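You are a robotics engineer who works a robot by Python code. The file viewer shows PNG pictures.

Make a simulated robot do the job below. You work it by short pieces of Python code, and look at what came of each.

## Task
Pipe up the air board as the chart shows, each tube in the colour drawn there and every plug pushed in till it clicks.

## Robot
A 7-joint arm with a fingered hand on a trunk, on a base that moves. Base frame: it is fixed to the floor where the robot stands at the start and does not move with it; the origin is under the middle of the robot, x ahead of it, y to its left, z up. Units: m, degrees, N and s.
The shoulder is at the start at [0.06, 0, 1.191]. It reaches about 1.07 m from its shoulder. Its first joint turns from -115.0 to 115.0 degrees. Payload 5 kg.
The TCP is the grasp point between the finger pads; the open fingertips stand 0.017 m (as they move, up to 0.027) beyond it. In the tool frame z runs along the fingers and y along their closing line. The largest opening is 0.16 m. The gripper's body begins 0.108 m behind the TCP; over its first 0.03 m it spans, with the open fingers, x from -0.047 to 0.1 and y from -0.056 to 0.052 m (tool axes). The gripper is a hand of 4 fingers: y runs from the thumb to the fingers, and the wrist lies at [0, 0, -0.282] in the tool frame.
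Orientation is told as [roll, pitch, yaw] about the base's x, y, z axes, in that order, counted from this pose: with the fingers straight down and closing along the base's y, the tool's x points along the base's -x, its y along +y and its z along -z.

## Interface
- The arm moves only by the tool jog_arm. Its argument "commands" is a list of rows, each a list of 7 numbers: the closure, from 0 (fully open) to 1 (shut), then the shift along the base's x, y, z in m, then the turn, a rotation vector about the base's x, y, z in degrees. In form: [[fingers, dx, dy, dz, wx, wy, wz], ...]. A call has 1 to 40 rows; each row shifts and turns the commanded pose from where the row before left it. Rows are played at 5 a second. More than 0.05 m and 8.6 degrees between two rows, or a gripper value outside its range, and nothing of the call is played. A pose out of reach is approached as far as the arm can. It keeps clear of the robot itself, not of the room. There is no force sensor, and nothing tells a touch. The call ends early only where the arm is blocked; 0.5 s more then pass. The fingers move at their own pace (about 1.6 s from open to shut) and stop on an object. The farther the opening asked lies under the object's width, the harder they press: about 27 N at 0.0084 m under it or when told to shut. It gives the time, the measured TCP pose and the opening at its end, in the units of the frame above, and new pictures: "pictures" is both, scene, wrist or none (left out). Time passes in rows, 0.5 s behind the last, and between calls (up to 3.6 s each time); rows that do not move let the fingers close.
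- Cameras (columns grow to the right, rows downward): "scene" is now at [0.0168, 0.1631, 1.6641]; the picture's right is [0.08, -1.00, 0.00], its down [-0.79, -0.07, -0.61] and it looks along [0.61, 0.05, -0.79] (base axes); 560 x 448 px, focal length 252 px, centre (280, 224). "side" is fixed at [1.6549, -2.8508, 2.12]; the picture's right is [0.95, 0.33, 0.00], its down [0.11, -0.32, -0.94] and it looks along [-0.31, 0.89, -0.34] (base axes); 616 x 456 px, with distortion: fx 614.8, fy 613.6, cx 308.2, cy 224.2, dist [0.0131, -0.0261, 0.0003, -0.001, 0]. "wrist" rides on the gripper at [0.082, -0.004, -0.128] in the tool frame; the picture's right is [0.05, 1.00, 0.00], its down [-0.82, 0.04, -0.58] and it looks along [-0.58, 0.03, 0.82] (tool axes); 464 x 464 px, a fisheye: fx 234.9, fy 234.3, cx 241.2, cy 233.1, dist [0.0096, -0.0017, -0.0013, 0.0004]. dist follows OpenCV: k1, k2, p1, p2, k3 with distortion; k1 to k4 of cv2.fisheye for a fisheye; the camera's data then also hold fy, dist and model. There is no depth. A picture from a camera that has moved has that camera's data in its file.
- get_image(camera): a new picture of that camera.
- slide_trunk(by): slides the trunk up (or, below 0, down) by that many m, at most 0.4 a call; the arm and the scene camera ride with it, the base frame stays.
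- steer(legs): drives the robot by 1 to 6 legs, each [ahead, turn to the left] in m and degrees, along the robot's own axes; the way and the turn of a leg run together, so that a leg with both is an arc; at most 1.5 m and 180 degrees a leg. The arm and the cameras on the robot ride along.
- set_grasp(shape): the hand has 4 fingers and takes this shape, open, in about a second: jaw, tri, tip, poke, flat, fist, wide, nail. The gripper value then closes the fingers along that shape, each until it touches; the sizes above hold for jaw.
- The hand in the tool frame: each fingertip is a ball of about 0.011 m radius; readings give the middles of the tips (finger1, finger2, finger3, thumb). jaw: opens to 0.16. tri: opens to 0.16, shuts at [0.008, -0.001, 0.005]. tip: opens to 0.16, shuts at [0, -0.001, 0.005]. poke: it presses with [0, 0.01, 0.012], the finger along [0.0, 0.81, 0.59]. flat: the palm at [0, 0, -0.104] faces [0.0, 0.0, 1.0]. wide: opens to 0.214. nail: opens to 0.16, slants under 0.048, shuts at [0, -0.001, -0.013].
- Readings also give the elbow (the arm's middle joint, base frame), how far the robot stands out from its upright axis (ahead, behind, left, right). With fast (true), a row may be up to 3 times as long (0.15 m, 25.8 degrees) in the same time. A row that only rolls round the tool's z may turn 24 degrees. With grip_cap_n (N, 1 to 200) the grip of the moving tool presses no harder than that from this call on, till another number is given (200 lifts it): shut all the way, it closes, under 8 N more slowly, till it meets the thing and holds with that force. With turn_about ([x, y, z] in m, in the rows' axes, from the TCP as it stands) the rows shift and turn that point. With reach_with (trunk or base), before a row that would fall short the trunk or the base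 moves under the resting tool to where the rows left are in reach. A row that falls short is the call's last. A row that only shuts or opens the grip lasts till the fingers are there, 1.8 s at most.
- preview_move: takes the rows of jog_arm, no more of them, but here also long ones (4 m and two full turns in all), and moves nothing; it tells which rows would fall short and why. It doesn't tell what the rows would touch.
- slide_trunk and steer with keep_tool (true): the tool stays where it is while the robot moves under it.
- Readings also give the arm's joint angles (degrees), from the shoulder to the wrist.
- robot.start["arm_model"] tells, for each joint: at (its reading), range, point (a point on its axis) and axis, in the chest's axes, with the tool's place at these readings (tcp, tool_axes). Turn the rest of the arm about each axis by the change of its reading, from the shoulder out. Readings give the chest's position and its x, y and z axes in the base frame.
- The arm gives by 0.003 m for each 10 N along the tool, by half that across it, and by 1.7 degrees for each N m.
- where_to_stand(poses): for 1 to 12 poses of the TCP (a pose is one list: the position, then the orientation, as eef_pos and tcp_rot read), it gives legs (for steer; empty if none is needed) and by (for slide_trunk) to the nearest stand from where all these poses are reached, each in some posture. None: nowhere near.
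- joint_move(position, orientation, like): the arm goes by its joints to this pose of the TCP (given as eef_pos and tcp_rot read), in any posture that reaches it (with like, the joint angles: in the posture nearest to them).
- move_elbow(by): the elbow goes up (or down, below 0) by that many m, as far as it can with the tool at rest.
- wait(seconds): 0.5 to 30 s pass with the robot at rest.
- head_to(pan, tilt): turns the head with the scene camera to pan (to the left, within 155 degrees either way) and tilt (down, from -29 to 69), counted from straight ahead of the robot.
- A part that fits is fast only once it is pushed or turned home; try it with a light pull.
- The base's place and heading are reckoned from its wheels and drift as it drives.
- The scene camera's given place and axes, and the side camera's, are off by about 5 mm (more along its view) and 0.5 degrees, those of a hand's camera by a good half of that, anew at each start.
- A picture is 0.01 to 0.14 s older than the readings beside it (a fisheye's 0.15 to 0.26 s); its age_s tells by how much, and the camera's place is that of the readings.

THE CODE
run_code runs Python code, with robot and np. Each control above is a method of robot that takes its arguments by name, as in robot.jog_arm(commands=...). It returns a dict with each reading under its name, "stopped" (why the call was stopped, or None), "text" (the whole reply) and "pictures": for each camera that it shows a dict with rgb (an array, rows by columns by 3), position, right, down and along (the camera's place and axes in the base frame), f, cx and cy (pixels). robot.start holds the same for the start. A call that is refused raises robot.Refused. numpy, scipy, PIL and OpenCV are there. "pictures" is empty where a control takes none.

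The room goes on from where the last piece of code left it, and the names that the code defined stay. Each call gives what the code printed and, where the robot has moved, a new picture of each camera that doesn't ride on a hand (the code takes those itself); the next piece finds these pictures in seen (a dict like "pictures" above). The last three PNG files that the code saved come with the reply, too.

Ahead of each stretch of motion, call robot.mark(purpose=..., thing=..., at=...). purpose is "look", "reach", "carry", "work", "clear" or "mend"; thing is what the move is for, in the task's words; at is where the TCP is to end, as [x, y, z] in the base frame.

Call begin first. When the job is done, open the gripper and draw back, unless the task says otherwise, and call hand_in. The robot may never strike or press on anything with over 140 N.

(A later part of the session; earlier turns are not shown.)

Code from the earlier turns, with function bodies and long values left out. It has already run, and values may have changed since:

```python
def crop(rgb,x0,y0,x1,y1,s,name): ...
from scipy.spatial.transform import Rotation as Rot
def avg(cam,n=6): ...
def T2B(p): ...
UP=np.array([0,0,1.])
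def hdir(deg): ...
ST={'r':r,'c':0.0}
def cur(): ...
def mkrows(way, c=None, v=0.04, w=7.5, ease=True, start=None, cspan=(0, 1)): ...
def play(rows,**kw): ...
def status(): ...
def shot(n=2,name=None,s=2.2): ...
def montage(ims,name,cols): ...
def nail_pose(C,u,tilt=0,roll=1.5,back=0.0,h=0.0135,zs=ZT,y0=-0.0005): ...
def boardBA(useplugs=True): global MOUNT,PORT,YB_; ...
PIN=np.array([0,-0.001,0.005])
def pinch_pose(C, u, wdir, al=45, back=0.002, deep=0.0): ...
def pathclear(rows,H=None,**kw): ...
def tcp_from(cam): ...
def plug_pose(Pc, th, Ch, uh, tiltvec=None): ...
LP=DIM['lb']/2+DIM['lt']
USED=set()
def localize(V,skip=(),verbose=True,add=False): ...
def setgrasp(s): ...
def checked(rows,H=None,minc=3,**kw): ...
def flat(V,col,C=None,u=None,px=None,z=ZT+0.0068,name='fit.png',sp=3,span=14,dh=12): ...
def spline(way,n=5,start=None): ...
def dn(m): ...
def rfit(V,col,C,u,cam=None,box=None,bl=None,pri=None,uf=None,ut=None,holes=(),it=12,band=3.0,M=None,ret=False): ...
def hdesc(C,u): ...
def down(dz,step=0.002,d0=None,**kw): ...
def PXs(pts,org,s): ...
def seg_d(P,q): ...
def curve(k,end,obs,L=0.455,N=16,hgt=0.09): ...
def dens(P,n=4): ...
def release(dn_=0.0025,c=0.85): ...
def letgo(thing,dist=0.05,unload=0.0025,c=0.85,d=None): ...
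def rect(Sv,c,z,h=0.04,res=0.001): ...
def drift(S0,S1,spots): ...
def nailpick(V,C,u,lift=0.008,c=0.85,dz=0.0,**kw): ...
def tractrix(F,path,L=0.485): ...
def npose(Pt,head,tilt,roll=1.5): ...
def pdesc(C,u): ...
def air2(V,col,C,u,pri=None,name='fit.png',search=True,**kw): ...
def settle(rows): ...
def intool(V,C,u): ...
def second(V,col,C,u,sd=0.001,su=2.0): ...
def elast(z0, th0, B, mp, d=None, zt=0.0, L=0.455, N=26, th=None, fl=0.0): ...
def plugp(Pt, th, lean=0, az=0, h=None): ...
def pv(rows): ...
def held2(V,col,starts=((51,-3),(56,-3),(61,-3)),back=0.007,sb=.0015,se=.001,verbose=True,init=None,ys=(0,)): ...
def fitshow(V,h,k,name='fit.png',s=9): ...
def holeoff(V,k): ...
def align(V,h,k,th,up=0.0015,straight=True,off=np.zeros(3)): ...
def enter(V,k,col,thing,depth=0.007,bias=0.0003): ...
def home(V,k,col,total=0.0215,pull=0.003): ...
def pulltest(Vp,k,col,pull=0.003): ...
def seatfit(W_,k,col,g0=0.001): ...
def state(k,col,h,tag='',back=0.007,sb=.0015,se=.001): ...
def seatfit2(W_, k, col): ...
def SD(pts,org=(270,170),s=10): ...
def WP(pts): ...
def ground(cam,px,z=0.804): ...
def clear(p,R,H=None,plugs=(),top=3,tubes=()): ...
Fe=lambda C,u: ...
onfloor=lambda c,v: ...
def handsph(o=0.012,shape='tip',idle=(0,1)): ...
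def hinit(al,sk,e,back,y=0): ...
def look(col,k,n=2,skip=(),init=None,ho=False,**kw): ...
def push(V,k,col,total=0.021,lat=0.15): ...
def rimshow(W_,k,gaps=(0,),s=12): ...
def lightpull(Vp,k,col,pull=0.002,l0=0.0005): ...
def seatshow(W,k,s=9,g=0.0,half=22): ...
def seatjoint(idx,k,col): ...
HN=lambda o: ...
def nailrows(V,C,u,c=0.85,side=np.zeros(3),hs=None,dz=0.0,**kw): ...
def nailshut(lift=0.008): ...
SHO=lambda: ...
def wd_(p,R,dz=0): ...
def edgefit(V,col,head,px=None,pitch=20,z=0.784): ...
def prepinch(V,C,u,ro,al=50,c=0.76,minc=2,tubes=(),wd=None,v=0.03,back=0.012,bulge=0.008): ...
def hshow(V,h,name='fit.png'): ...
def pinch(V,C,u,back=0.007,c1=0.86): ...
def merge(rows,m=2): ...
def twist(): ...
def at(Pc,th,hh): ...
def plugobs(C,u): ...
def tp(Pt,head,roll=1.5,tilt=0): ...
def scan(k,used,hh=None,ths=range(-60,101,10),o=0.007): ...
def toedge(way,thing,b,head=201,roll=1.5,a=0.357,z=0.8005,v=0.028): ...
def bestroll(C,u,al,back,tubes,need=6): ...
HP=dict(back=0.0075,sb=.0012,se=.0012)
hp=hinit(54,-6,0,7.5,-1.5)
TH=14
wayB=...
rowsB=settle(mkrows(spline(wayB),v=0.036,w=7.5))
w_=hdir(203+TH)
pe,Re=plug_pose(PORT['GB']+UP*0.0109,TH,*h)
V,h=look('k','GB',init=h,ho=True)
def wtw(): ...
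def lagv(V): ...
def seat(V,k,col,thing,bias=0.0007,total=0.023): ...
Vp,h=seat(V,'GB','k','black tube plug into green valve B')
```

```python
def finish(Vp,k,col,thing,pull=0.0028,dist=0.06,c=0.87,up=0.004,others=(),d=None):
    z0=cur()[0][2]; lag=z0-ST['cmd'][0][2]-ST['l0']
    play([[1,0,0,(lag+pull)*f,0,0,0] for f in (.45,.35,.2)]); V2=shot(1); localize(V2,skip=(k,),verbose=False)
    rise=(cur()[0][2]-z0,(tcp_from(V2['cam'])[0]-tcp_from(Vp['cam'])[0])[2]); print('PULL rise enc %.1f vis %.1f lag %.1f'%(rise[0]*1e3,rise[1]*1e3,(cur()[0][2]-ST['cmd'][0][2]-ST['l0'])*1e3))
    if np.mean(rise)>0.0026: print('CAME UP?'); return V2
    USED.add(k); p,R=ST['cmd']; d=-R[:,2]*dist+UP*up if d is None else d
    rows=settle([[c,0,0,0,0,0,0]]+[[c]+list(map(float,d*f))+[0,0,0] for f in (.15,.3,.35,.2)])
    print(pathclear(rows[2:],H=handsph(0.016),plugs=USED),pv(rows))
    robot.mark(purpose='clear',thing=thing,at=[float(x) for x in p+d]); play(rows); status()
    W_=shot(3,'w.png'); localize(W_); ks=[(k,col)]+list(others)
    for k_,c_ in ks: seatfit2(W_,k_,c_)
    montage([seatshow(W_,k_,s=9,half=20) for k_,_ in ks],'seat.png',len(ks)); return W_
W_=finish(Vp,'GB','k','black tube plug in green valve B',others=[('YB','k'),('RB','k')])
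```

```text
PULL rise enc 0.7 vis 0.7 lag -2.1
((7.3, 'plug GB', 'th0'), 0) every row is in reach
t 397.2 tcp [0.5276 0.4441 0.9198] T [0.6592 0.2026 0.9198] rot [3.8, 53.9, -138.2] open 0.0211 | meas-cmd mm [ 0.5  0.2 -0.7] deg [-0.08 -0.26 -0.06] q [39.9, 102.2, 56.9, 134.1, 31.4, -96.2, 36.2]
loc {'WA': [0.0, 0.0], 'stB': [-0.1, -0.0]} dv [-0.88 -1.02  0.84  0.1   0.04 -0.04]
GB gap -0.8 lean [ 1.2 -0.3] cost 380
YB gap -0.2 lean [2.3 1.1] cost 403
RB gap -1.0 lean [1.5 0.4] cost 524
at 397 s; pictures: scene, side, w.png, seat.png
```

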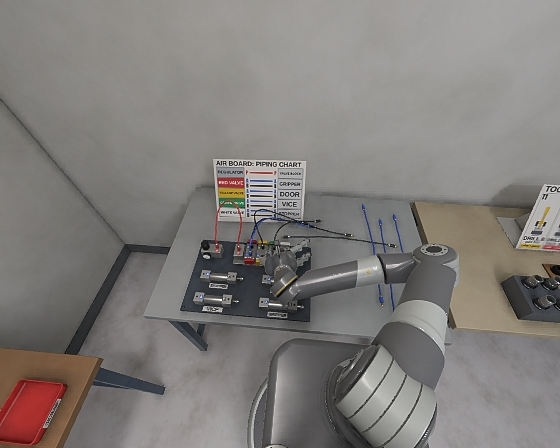

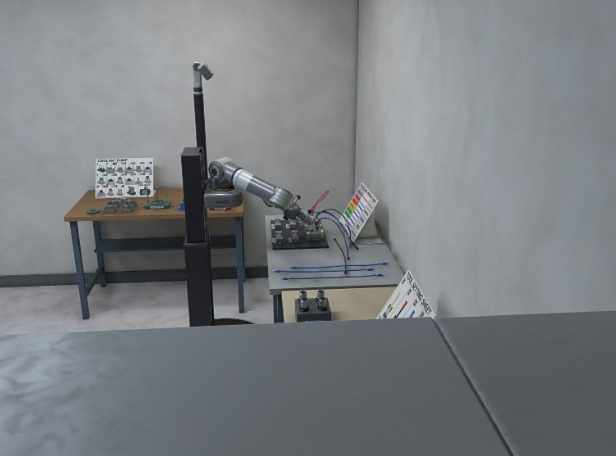

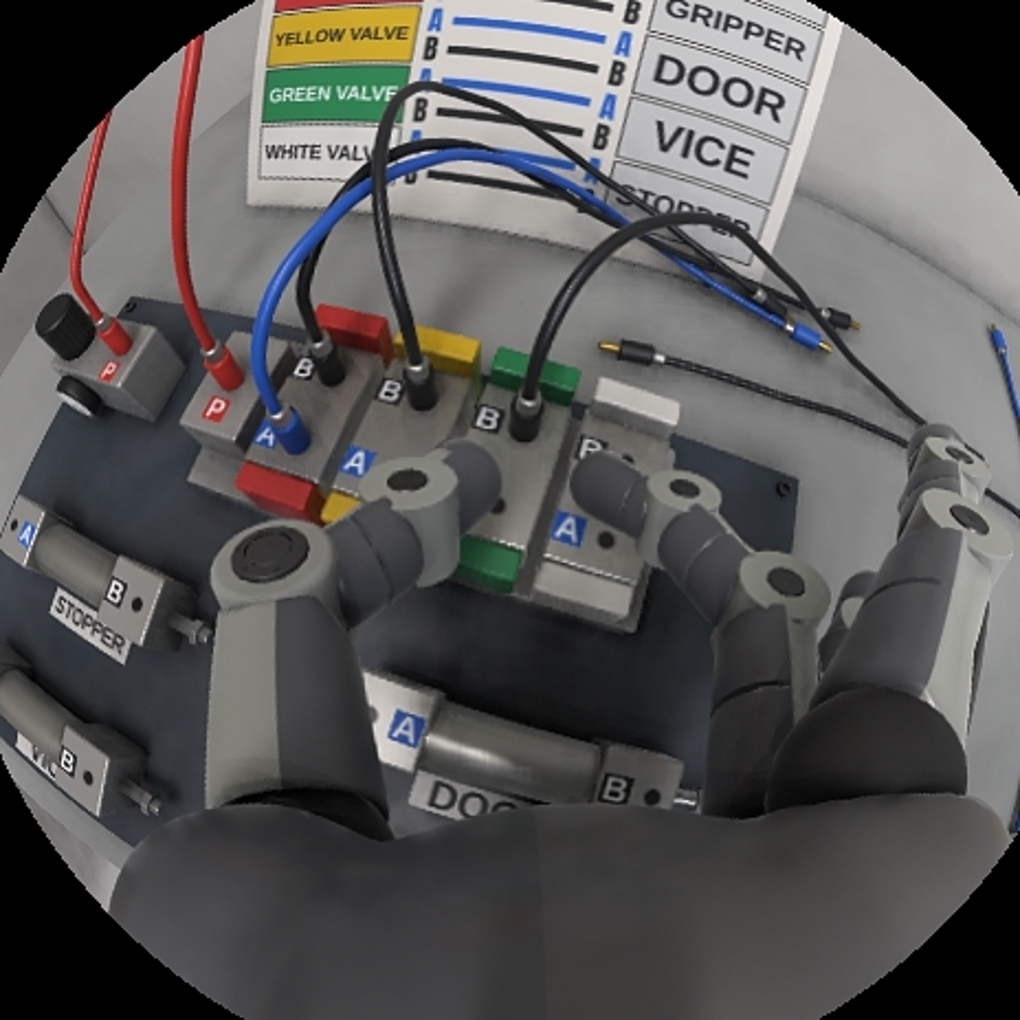

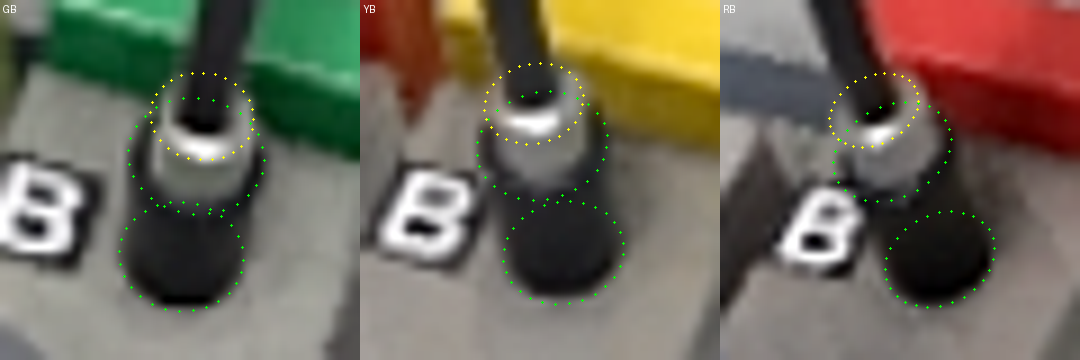

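```python
for k_,c_ in (('RA','b'),('P','r'),('regP','r')): seatfit2(W_,k_,c_)
montage([seatshow(W_,k_,s=9,half=20) for k_ in ('RA','P','regP')],'seat.png',3)
Ck=T2B([0.5435,-0.229,0.8065]); uk=hdir(203)
pk,Rk=nail_pose(Ck,uk)
way=spline([npose([0.615,0.06,0.925],213,-37,0),npose([0.565,-0.14,0.895],206,-12,0),(pk+UP*0.048,Rk)])
rows=settle(mkrows(way,v=0.045,w=7.5)); ok=checked(rows,plugs=USED)
if ok:
    robot.mark(purpose='reach',thing='blue tube plug (for yellow valve A)',at=[float(x) for x in pk])
    play(rows); status(); setgrasp('nail'); V=shot(3,'w.png')
    Ck,uk=flat(V,'b',Ck,uk)
```

```text
RA gap -0.3 lean [1.7 0. ] cost 701
P gap -0.4 lean [ 1.4 -1. ] cost 459
regP gap -0.4 lean [ 0.4 -1.2] cost 509
rows 13 clear ((26.8, 'table', 'thn'), 11) every row is in reach
t 400.2 tcp [ 0.5892 -0.0003  0.8467] T [ 0.5422 -0.2305  0.8467] rot [1.4, 0.2, -156.9] open 0.0211 | meas-cmd mm [-0.9 -1.1 -1.5] deg [ 0.17 -0.14  0.1 ] q [72.6, 68.3, 46.1, 120.2, 100.8, -49.8, -36.7]
flat: T [ 0.5474 -0.228   0.8065] head 202.9 pitch -1.7 score 53 rms 0.43 n 89
at 401 s; pictures: scene, side, seat.png, w.png, fit.png
```

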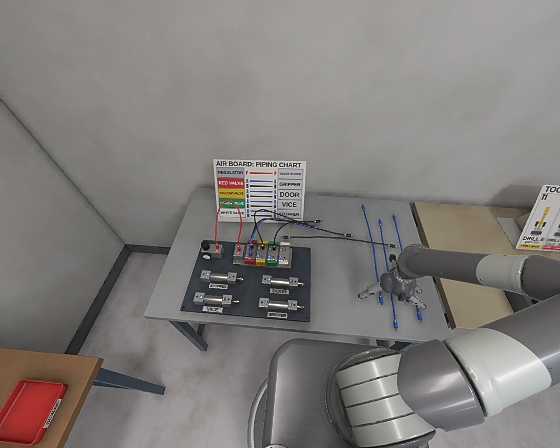

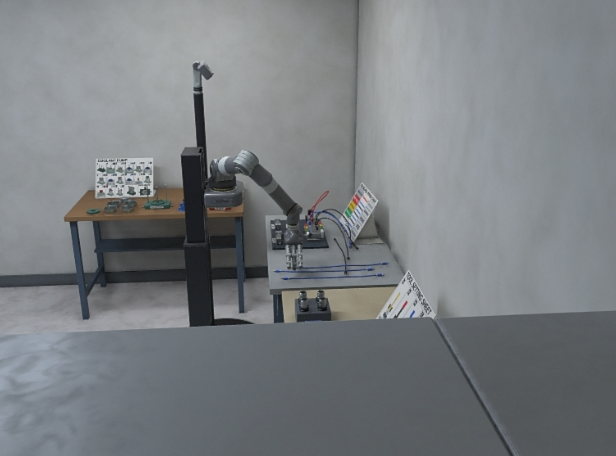

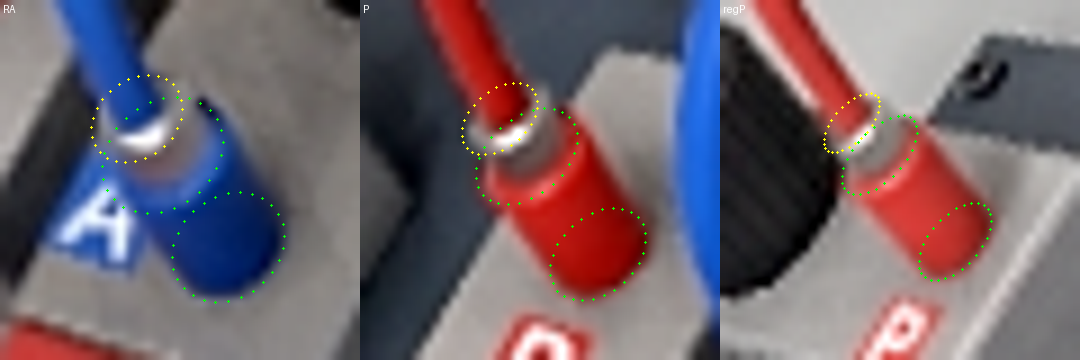

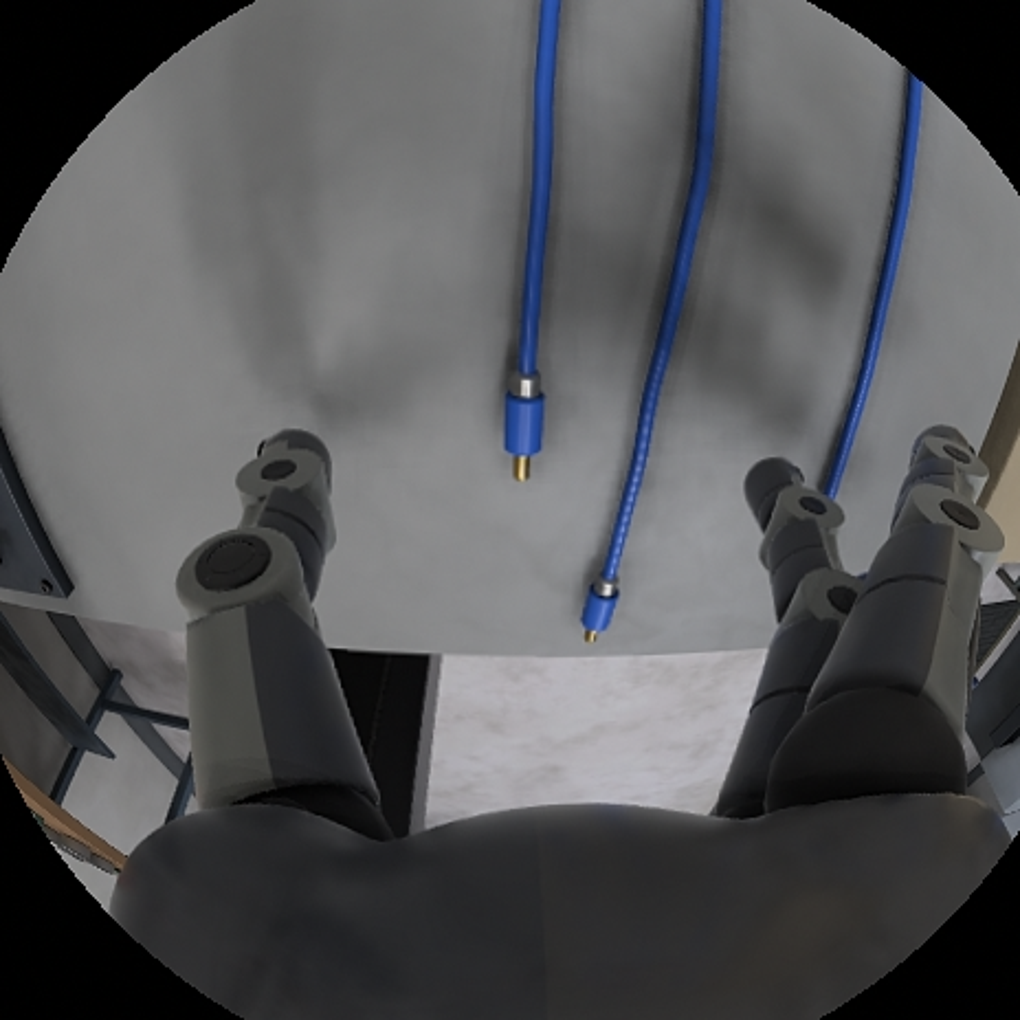

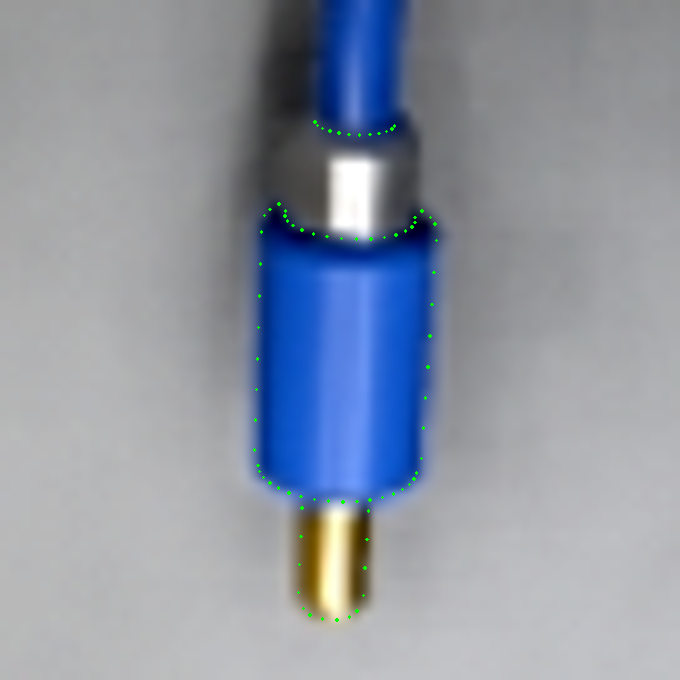

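```python
def toedge(way,thing,b,head=201,roll=1.5,a=0.357,z=0.8005,v=0.028):
    pe,Re=npose([a,b,z],head,0,roll); rows=settle(mkrows(spline(way+[(pe,Re)]),v=v,w=6)); t=pv(rows); c=pathclear(rows,H=handsph(0.004,'nail',idle=(1,))); print(c,t,len(rows))
    if not t.startswith('every') or c[0][0]<-0.5: return
    robot.mark(purpose='carry',thing=thing+' to the table edge for a new grip',at=[float(x) for x in pe])
    play(rows); status(); V=shot(1,'w0.png')
    if ST['r']['opening']>0.0022:
        robot.mark(purpose='reach',thing=thing,at=[float(x) for x in pe])
        setgrasp('tip'); V=shot(3,'w.png')
    return V
rows=nailrows(V,Ck,uk,hs=0.037); print(pv(rows),len(rows))
play(rows); status(); nailshut(0.016)
if ST['r']['opening']>0.004:
    V=toedge([npose([0.525,-0.226,0.831],202,0,3),npose([0.44,-0.21,0.834],200,0,3),npose([0.372,-0.197,0.821],199,0,2)],'blue tube plug (for yellow valve A)',-0.195,head=199)
```

```text
every row is in reach 10
t 403.7 tcp [0.5932 0.0063 0.7997] T [ 0.5485 -0.226   0.7997] rot [1.8, -0.3, -156.9] open 0.0276 | meas-cmd mm [ 0.2  0.7 -0.5] deg [-0.21 -0.15  0.22] q [69.3, 74.3, 42.9, 116.0, 95.7, -49.5, -33.5]
shut 0.0081
t 406.1 tcp [0.5932 0.0051 0.8153] T [ 0.548  -0.2271  0.8153] rot [1.9, -0.3, -156.9] open 0.0065 | meas-cmd mm [ 0.2 -0.5 -0.9] deg [-0.3  -0.19  0.22] q [70.1, 72.4, 44.2, 117.4, 97.5, -50.3, -33.9]
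((8.3, 'table', 'f10'), 7) every row is in reach 10
t 408.7 tcp [ 0.4042 -0.0425  0.7998] T [ 0.3555 -0.1971  0.7998] rot [1.8, 0.1, -160.8] open 0.0047 | meas-cmd mm [-0.9 -1.7 -0.7] deg [-0.25 -0.19  0.2 ] q [88.3, 73.1, 33.7, 141.2, 63.1, -52.5, -10.1]
at 410 s; pictures: scene, side, w0.png, w.png
```

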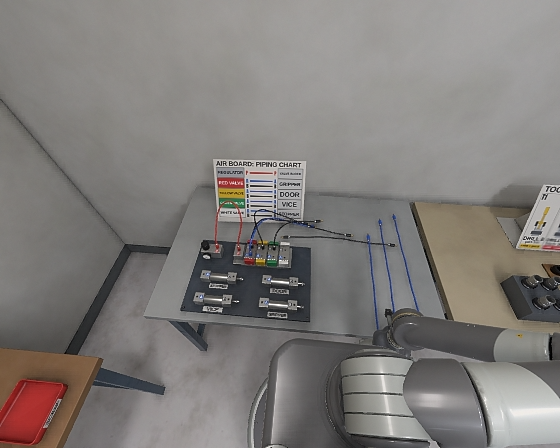

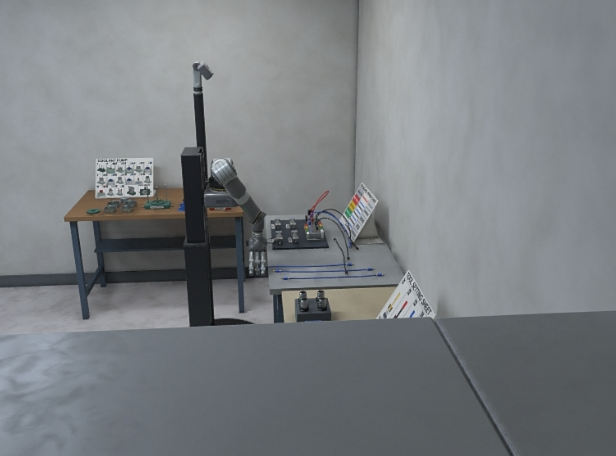

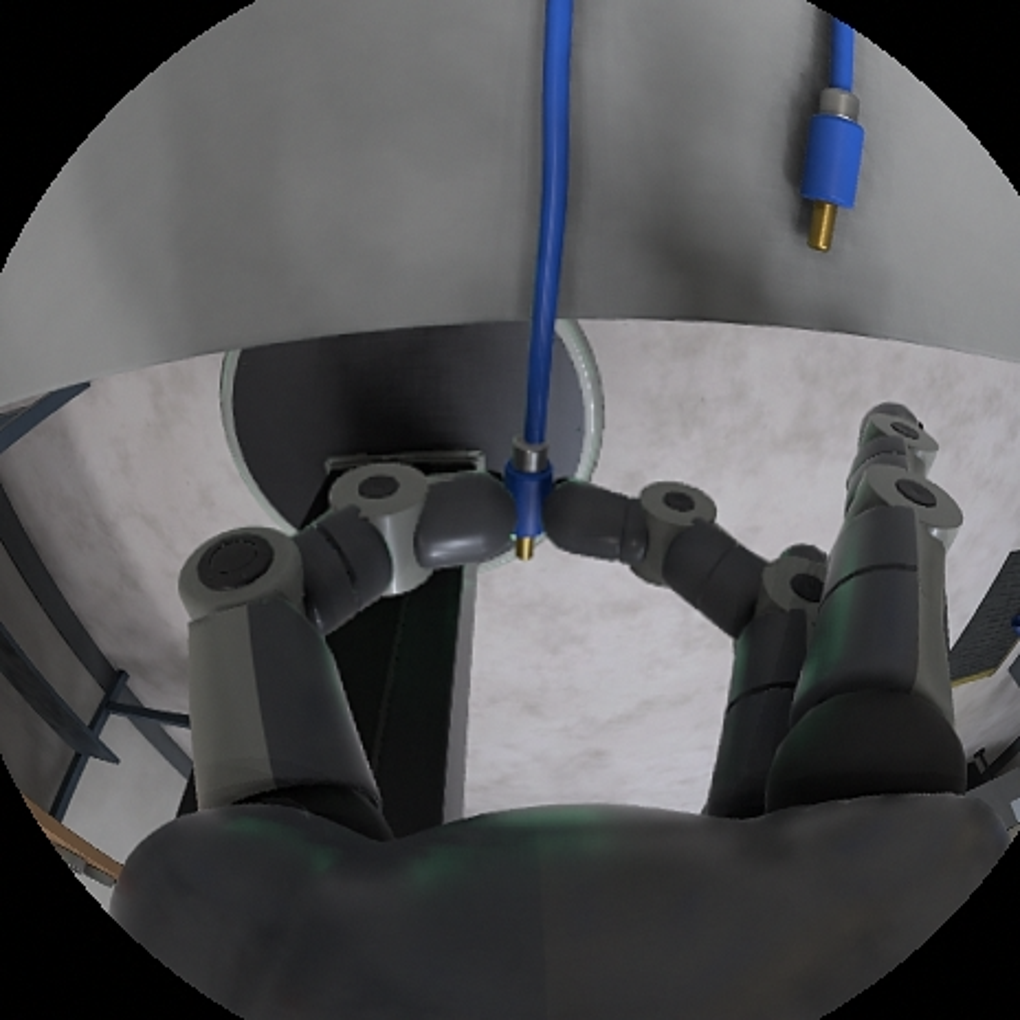

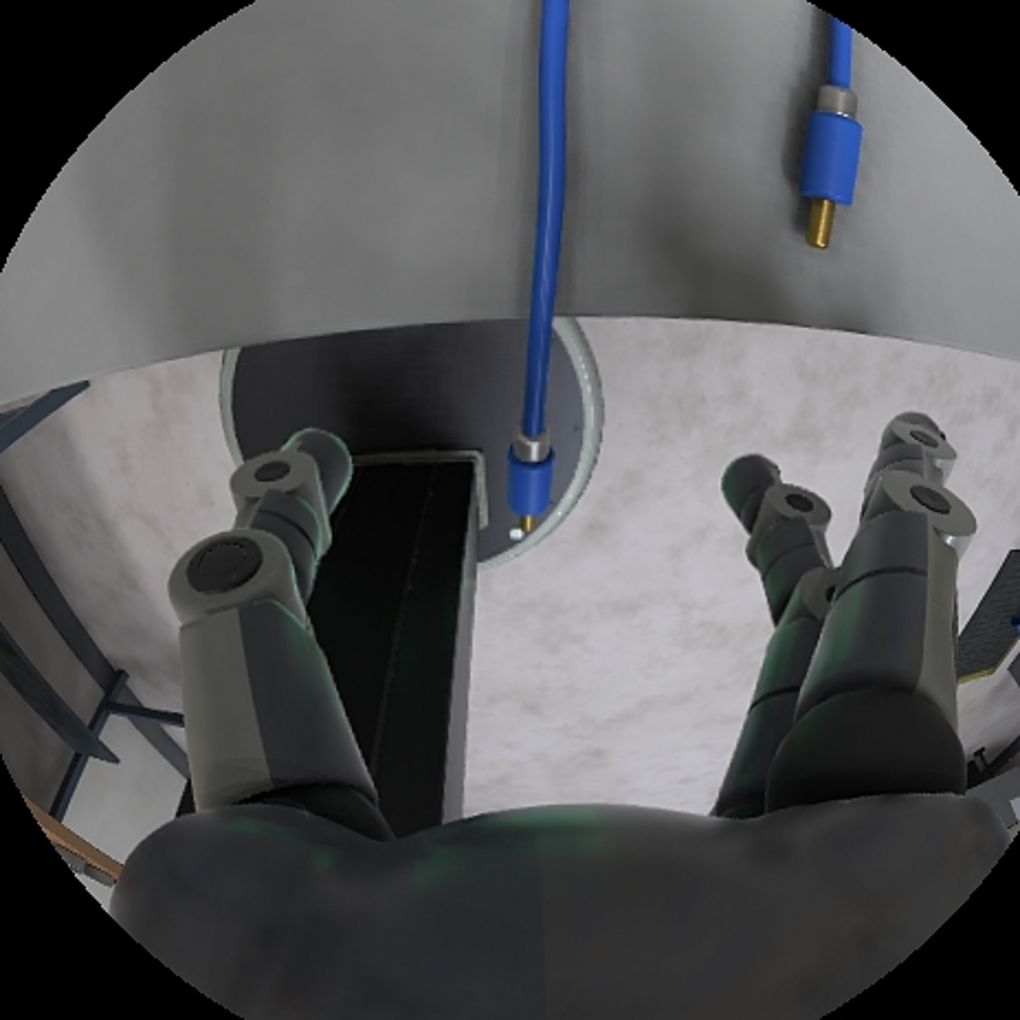

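```python
C,u=edgefit(V,'b',199,(530,484),pitch=16,z=0.791)
Cb3,ub3=flat(V,'b',px=[(818,247),(840,88)],name=None); TB=[('b3',plugobs(Cb3,ub3))]
_pinch_pose=pinch_pose
SK=[0.0]
def pinch_pose(C,u,wdir,al=45,back=0.002,deep=0.0):
    p,R=_pinch_pose(C,u,wdir,al,back,deep); Q=p+R@PIN; w=wdir-(wdir@u)*u; w/=np.linalg.norm(w)
    for s in (1,-1):
        R2=Rot.from_rotvec(w*np.radians(s*SK[0])).as_matrix()@R
        if (u@R2)[1]*SK[0]>=0: break
    return Q-R2@PIN,R2
SK[0]=-6; ro=bestroll(C,u,48,0.0085,TB)
V1=prepinch(V,C,u,ro,al=48,tubes=TB,back=0.0085,minc=0.5)
if V1 is not None: C1,u1=second(V1,'b',C,u)
```

```text
air: T [ 0.3575 -0.1926  0.793 ] head 200.4 pitch 13.5 score 48 rms 0.47 n 82 [0.9 0.4 1.5 0.3 0.8]
air2: T [ 0.3581 -0.1926  0.794 ] head 200.5 pitch 14.9 cost 1583 n 1142 dist 0.1555
flat: T [ 0.4559 -0.2664  0.8067] head 197.5 pitch -1.8 score 45 rms 0.43 n 77
roll 18 [(7.1, 'table', 'thk2'), (20.2, 'b3', 'f1k1'), (159.8, 'plate', 'th2')]
at pinch [(7.1, 'table', 'thk2'), (20.2, 'b3', 'f1k1'), (159.8, 'plate', 'th2')]
rows 8 clear ((7.6, 'table', 'th1'), 6) every row is in reach
t 411.7 tcp [ 0.4151 -0.0339  0.8011] T [ 0.3689 -0.1934  0.8011] rot [21.0, -26.6, -167.8] open 0.0492 | meas-cmd mm [-0.7 -0.6 -0.7] deg [ 0.09 -0.19  0.39] q [53.8, 75.5, 32.1, 123.9, 111.1, -73.3, -6.3]
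in tool: alpha 48.2 skew -6.0 | e 0.4 back 9.9 y -1.2
air: T [ 0.3585 -0.1937  0.7937] head 199.7 pitch 13.9 score 46 rms 0.35 n 75 [0.2 0.2 0.2 0.4 0.4]
air2: T [ 0.3587 -0.1937  0.7938] head 200.2 pitch 14.3 cost 733 n 659 dist 0.1656
in tool: alpha 48.8 skew -6.1 | e 1.1 back 9.4 y -0.4
air2: T [ 0.3585 -0.1937  0.7937] head 200.2 pitch 14.4 cost 729 n 657 dist 0.1658
in tool: alpha 48.7 skew -6.1 | e 1.1 back 9.6 y -0.3
at 412 s; pictures: scene, side, w.png, fit.png
```

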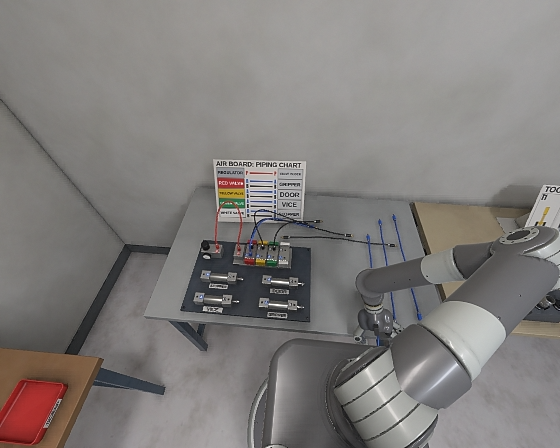

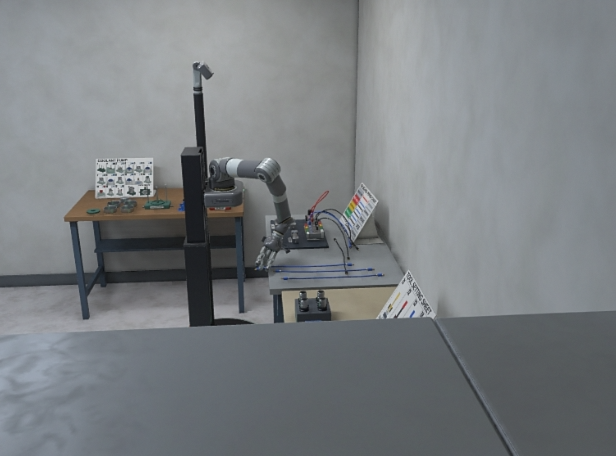

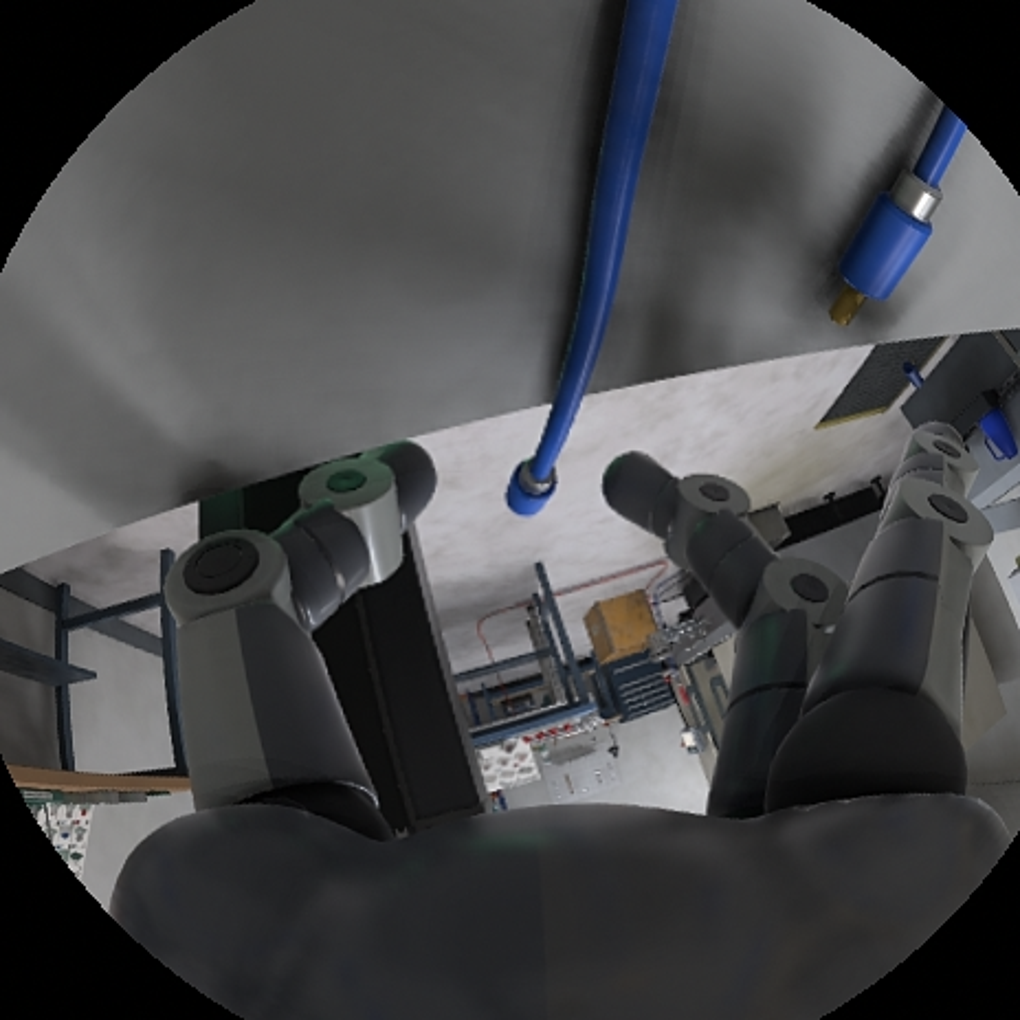

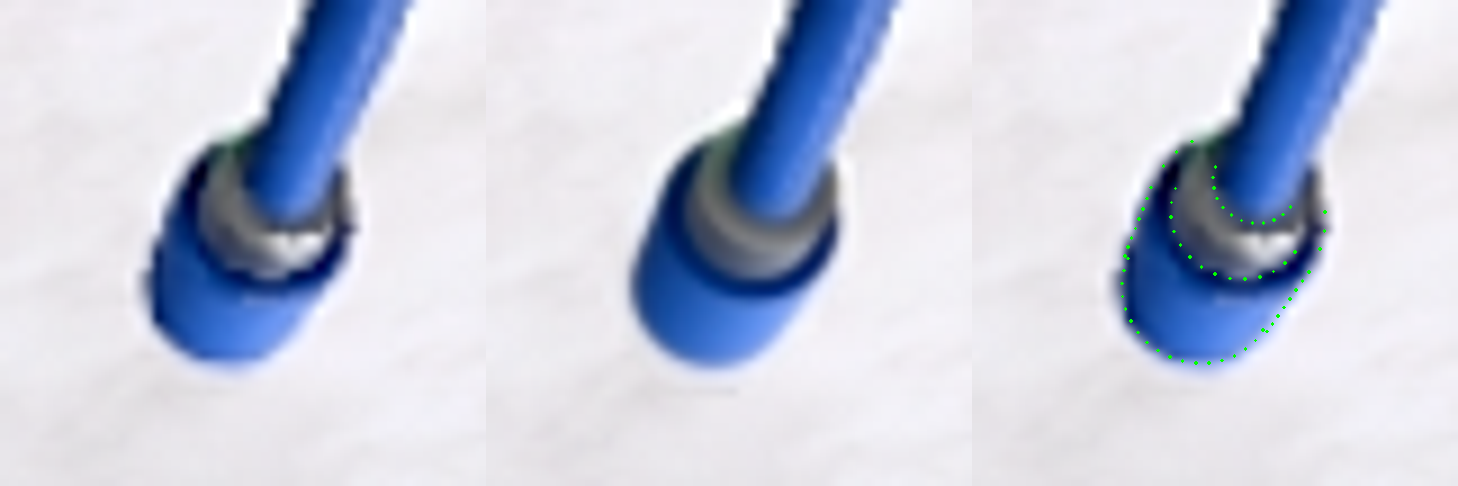

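```python
pinch(V1,C1,u1,back=0.0075)
V=shot(1); HP=dict(back=0.008,sb=.0012,se=.0012)
h=held2(V,'b',init=hinit(50,-6,0,8,-1),**HP); hshow(V,h,'fit0.png')
t=np.array(ST['r']['fingertips'])
if np.linalg.norm(t[1]-t[3])>0.0285:
    hp=hinit(52,-6,0,8,-1); TH=10
    way=[plugp([0.39,-0.185,0.885],-12,68,-3,hp),plugp([0.51,-0.06,0.985],0,42,-25,hp),plugp([0.595,0.115,0.975],8,18,-50,hp),plugp([0.645,0.225,0.93],TH,4,-50,hp),plug_pose(PORT['YA']+UP*(LP+0.012)+T2B([-0.002,-0.002,0]),TH,*hp)]
    rows=settle(mkrows(spline(way),v=0.038,w=7.5))
    if checked(rows,plugs=USED,minc=1):
        robot.mark(purpose='carry',thing='blue tube plug to yellow valve A',at=[float(x) for x in way[-1][0]])
        play(rows); status(); V,h=look('b','YA',init=h)
        Sd=avg('side',1); crop(Sd['rgb'],260,170,400,290,8,'sd.png')
```

```text
t 414.0 tcp [ 0.4143 -0.0348  0.7998] T [ 0.3678 -0.1939  0.7998] rot [21.0, -26.6, -167.8] open 0.0109 | meas-cmd mm [ 0.1 -0.8 -0.4] deg [ 0.09 -0.19  0.39] q [53.8, 75.7, 31.9, 124.0, 110.6, -73.1, -6.1]
pad distance 29.8
   alpha 49.4 skew -6.2 e -0.0 back 8.1 y -1.9 tip [-24.4  -5.9  24.9] cost 425 402
rows 21 clear ((16.3, 'table', 'thk1'), 0) would fall short: row 9, 10, 11, 12, 13, 14, 15, 16, 17 (row 9: joint 4 at its end (1 is at the shoulder); short by 0.01 m and 2.0 degrees; another posture of the arm reaches the last pose; with reach_with the robot looks for a place from which the rows are in reach)
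at 414 s; pictures: scene, side, fit0.png
```

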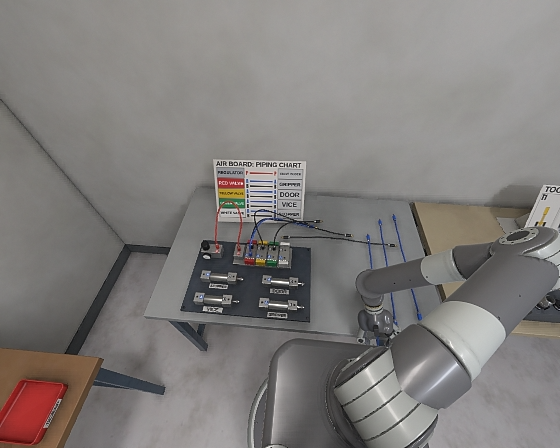

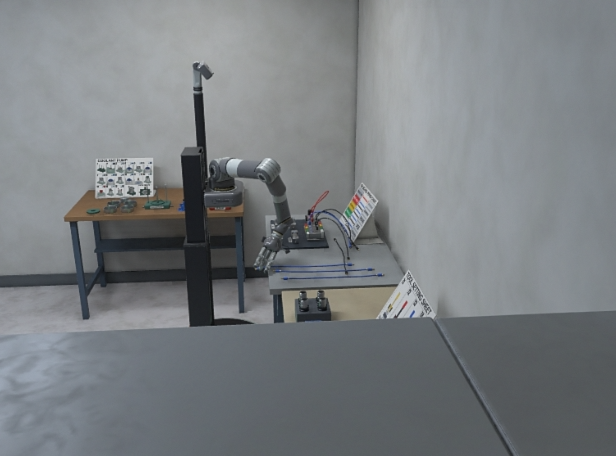

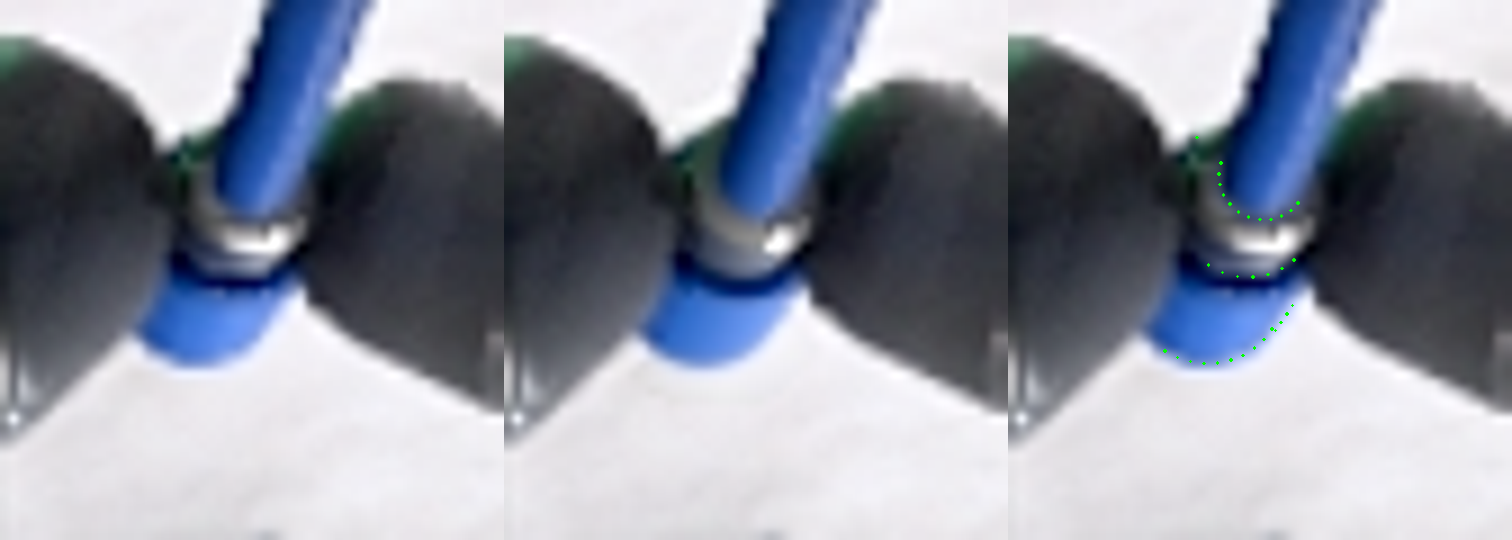

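```python
def wdist(rows):
    p,R=ST['cmd']; o=[]
    for row in rows:
        p=p+row[1:4]; R=Rot.from_rotvec(np.radians(row[4:7])).as_matrix()@R; o.append(wd_(p,R))
    return min(o),int(np.argmin(o)),max(o)
way=[plugp([0.40,-0.185,0.885],-12,70,-3,hp),plugp([0.555,-0.085,0.985],0,52,-18,hp),plugp([0.645,0.09,0.975],8,27,-35,hp),plugp([0.66,0.215,0.93],TH,7,-40,hp),plug_pose(PORT['YA']+UP*(LP+0.012)+T2B([-0.002,-0.002,0]),TH,*hp)]
rows=settle(mkrows(spline(way),v=0.038,w=7.5)); print(wdist(rows))
if checked(rows,plugs=USED,minc=1):
    robot.mark(purpose='carry',thing='blue tube plug to yellow valve A',at=[float(x) for x in way[-1][0]])
    play(rows); status(); V,h=look('b','YA',init=h)
    Sd=avg('side',1); crop(Sd['rgb'],260,170,400,290,8,'sd.png')
```

```text
(0.338, 14, 0.428)
rows 21 clear ((15.4, 'table', 'thk1'), 0) every row is in reach
t 418.4 tcp [0.5096 0.5018 0.9015] T [0.6652 0.2628 0.9015] rot [10.0, 51.7, -134.6] open 0.0108 | meas-cmd mm [-1.4 -0.  -2.7] deg [-0.06 -0.21 -0.13] q [24.3, 101.3, 59.6, 125.6, 43.5, -104.8, 43.9]
loc {'WB': [0.0, 0.0], 'stB': [-0.0, -0.0]} dv [-0.53 -0.39  0.65  0.06 -0.01 -0.1 ]
   alpha 51.8 skew -7.4 e 0.2 back 8.1 y -1.5 tip [-25.   -6.1  23.9] cost 180 367
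tip-hole (a,b,z) mm [-2.5 -1.5 10.2] lean (a,b) deg [0.1 1.3]
tcp(vis)-cmd mm [-0.7 -0.7 -1.9]
at 421 s; pictures: scene, side, w.png, fit.png, sd.png
```

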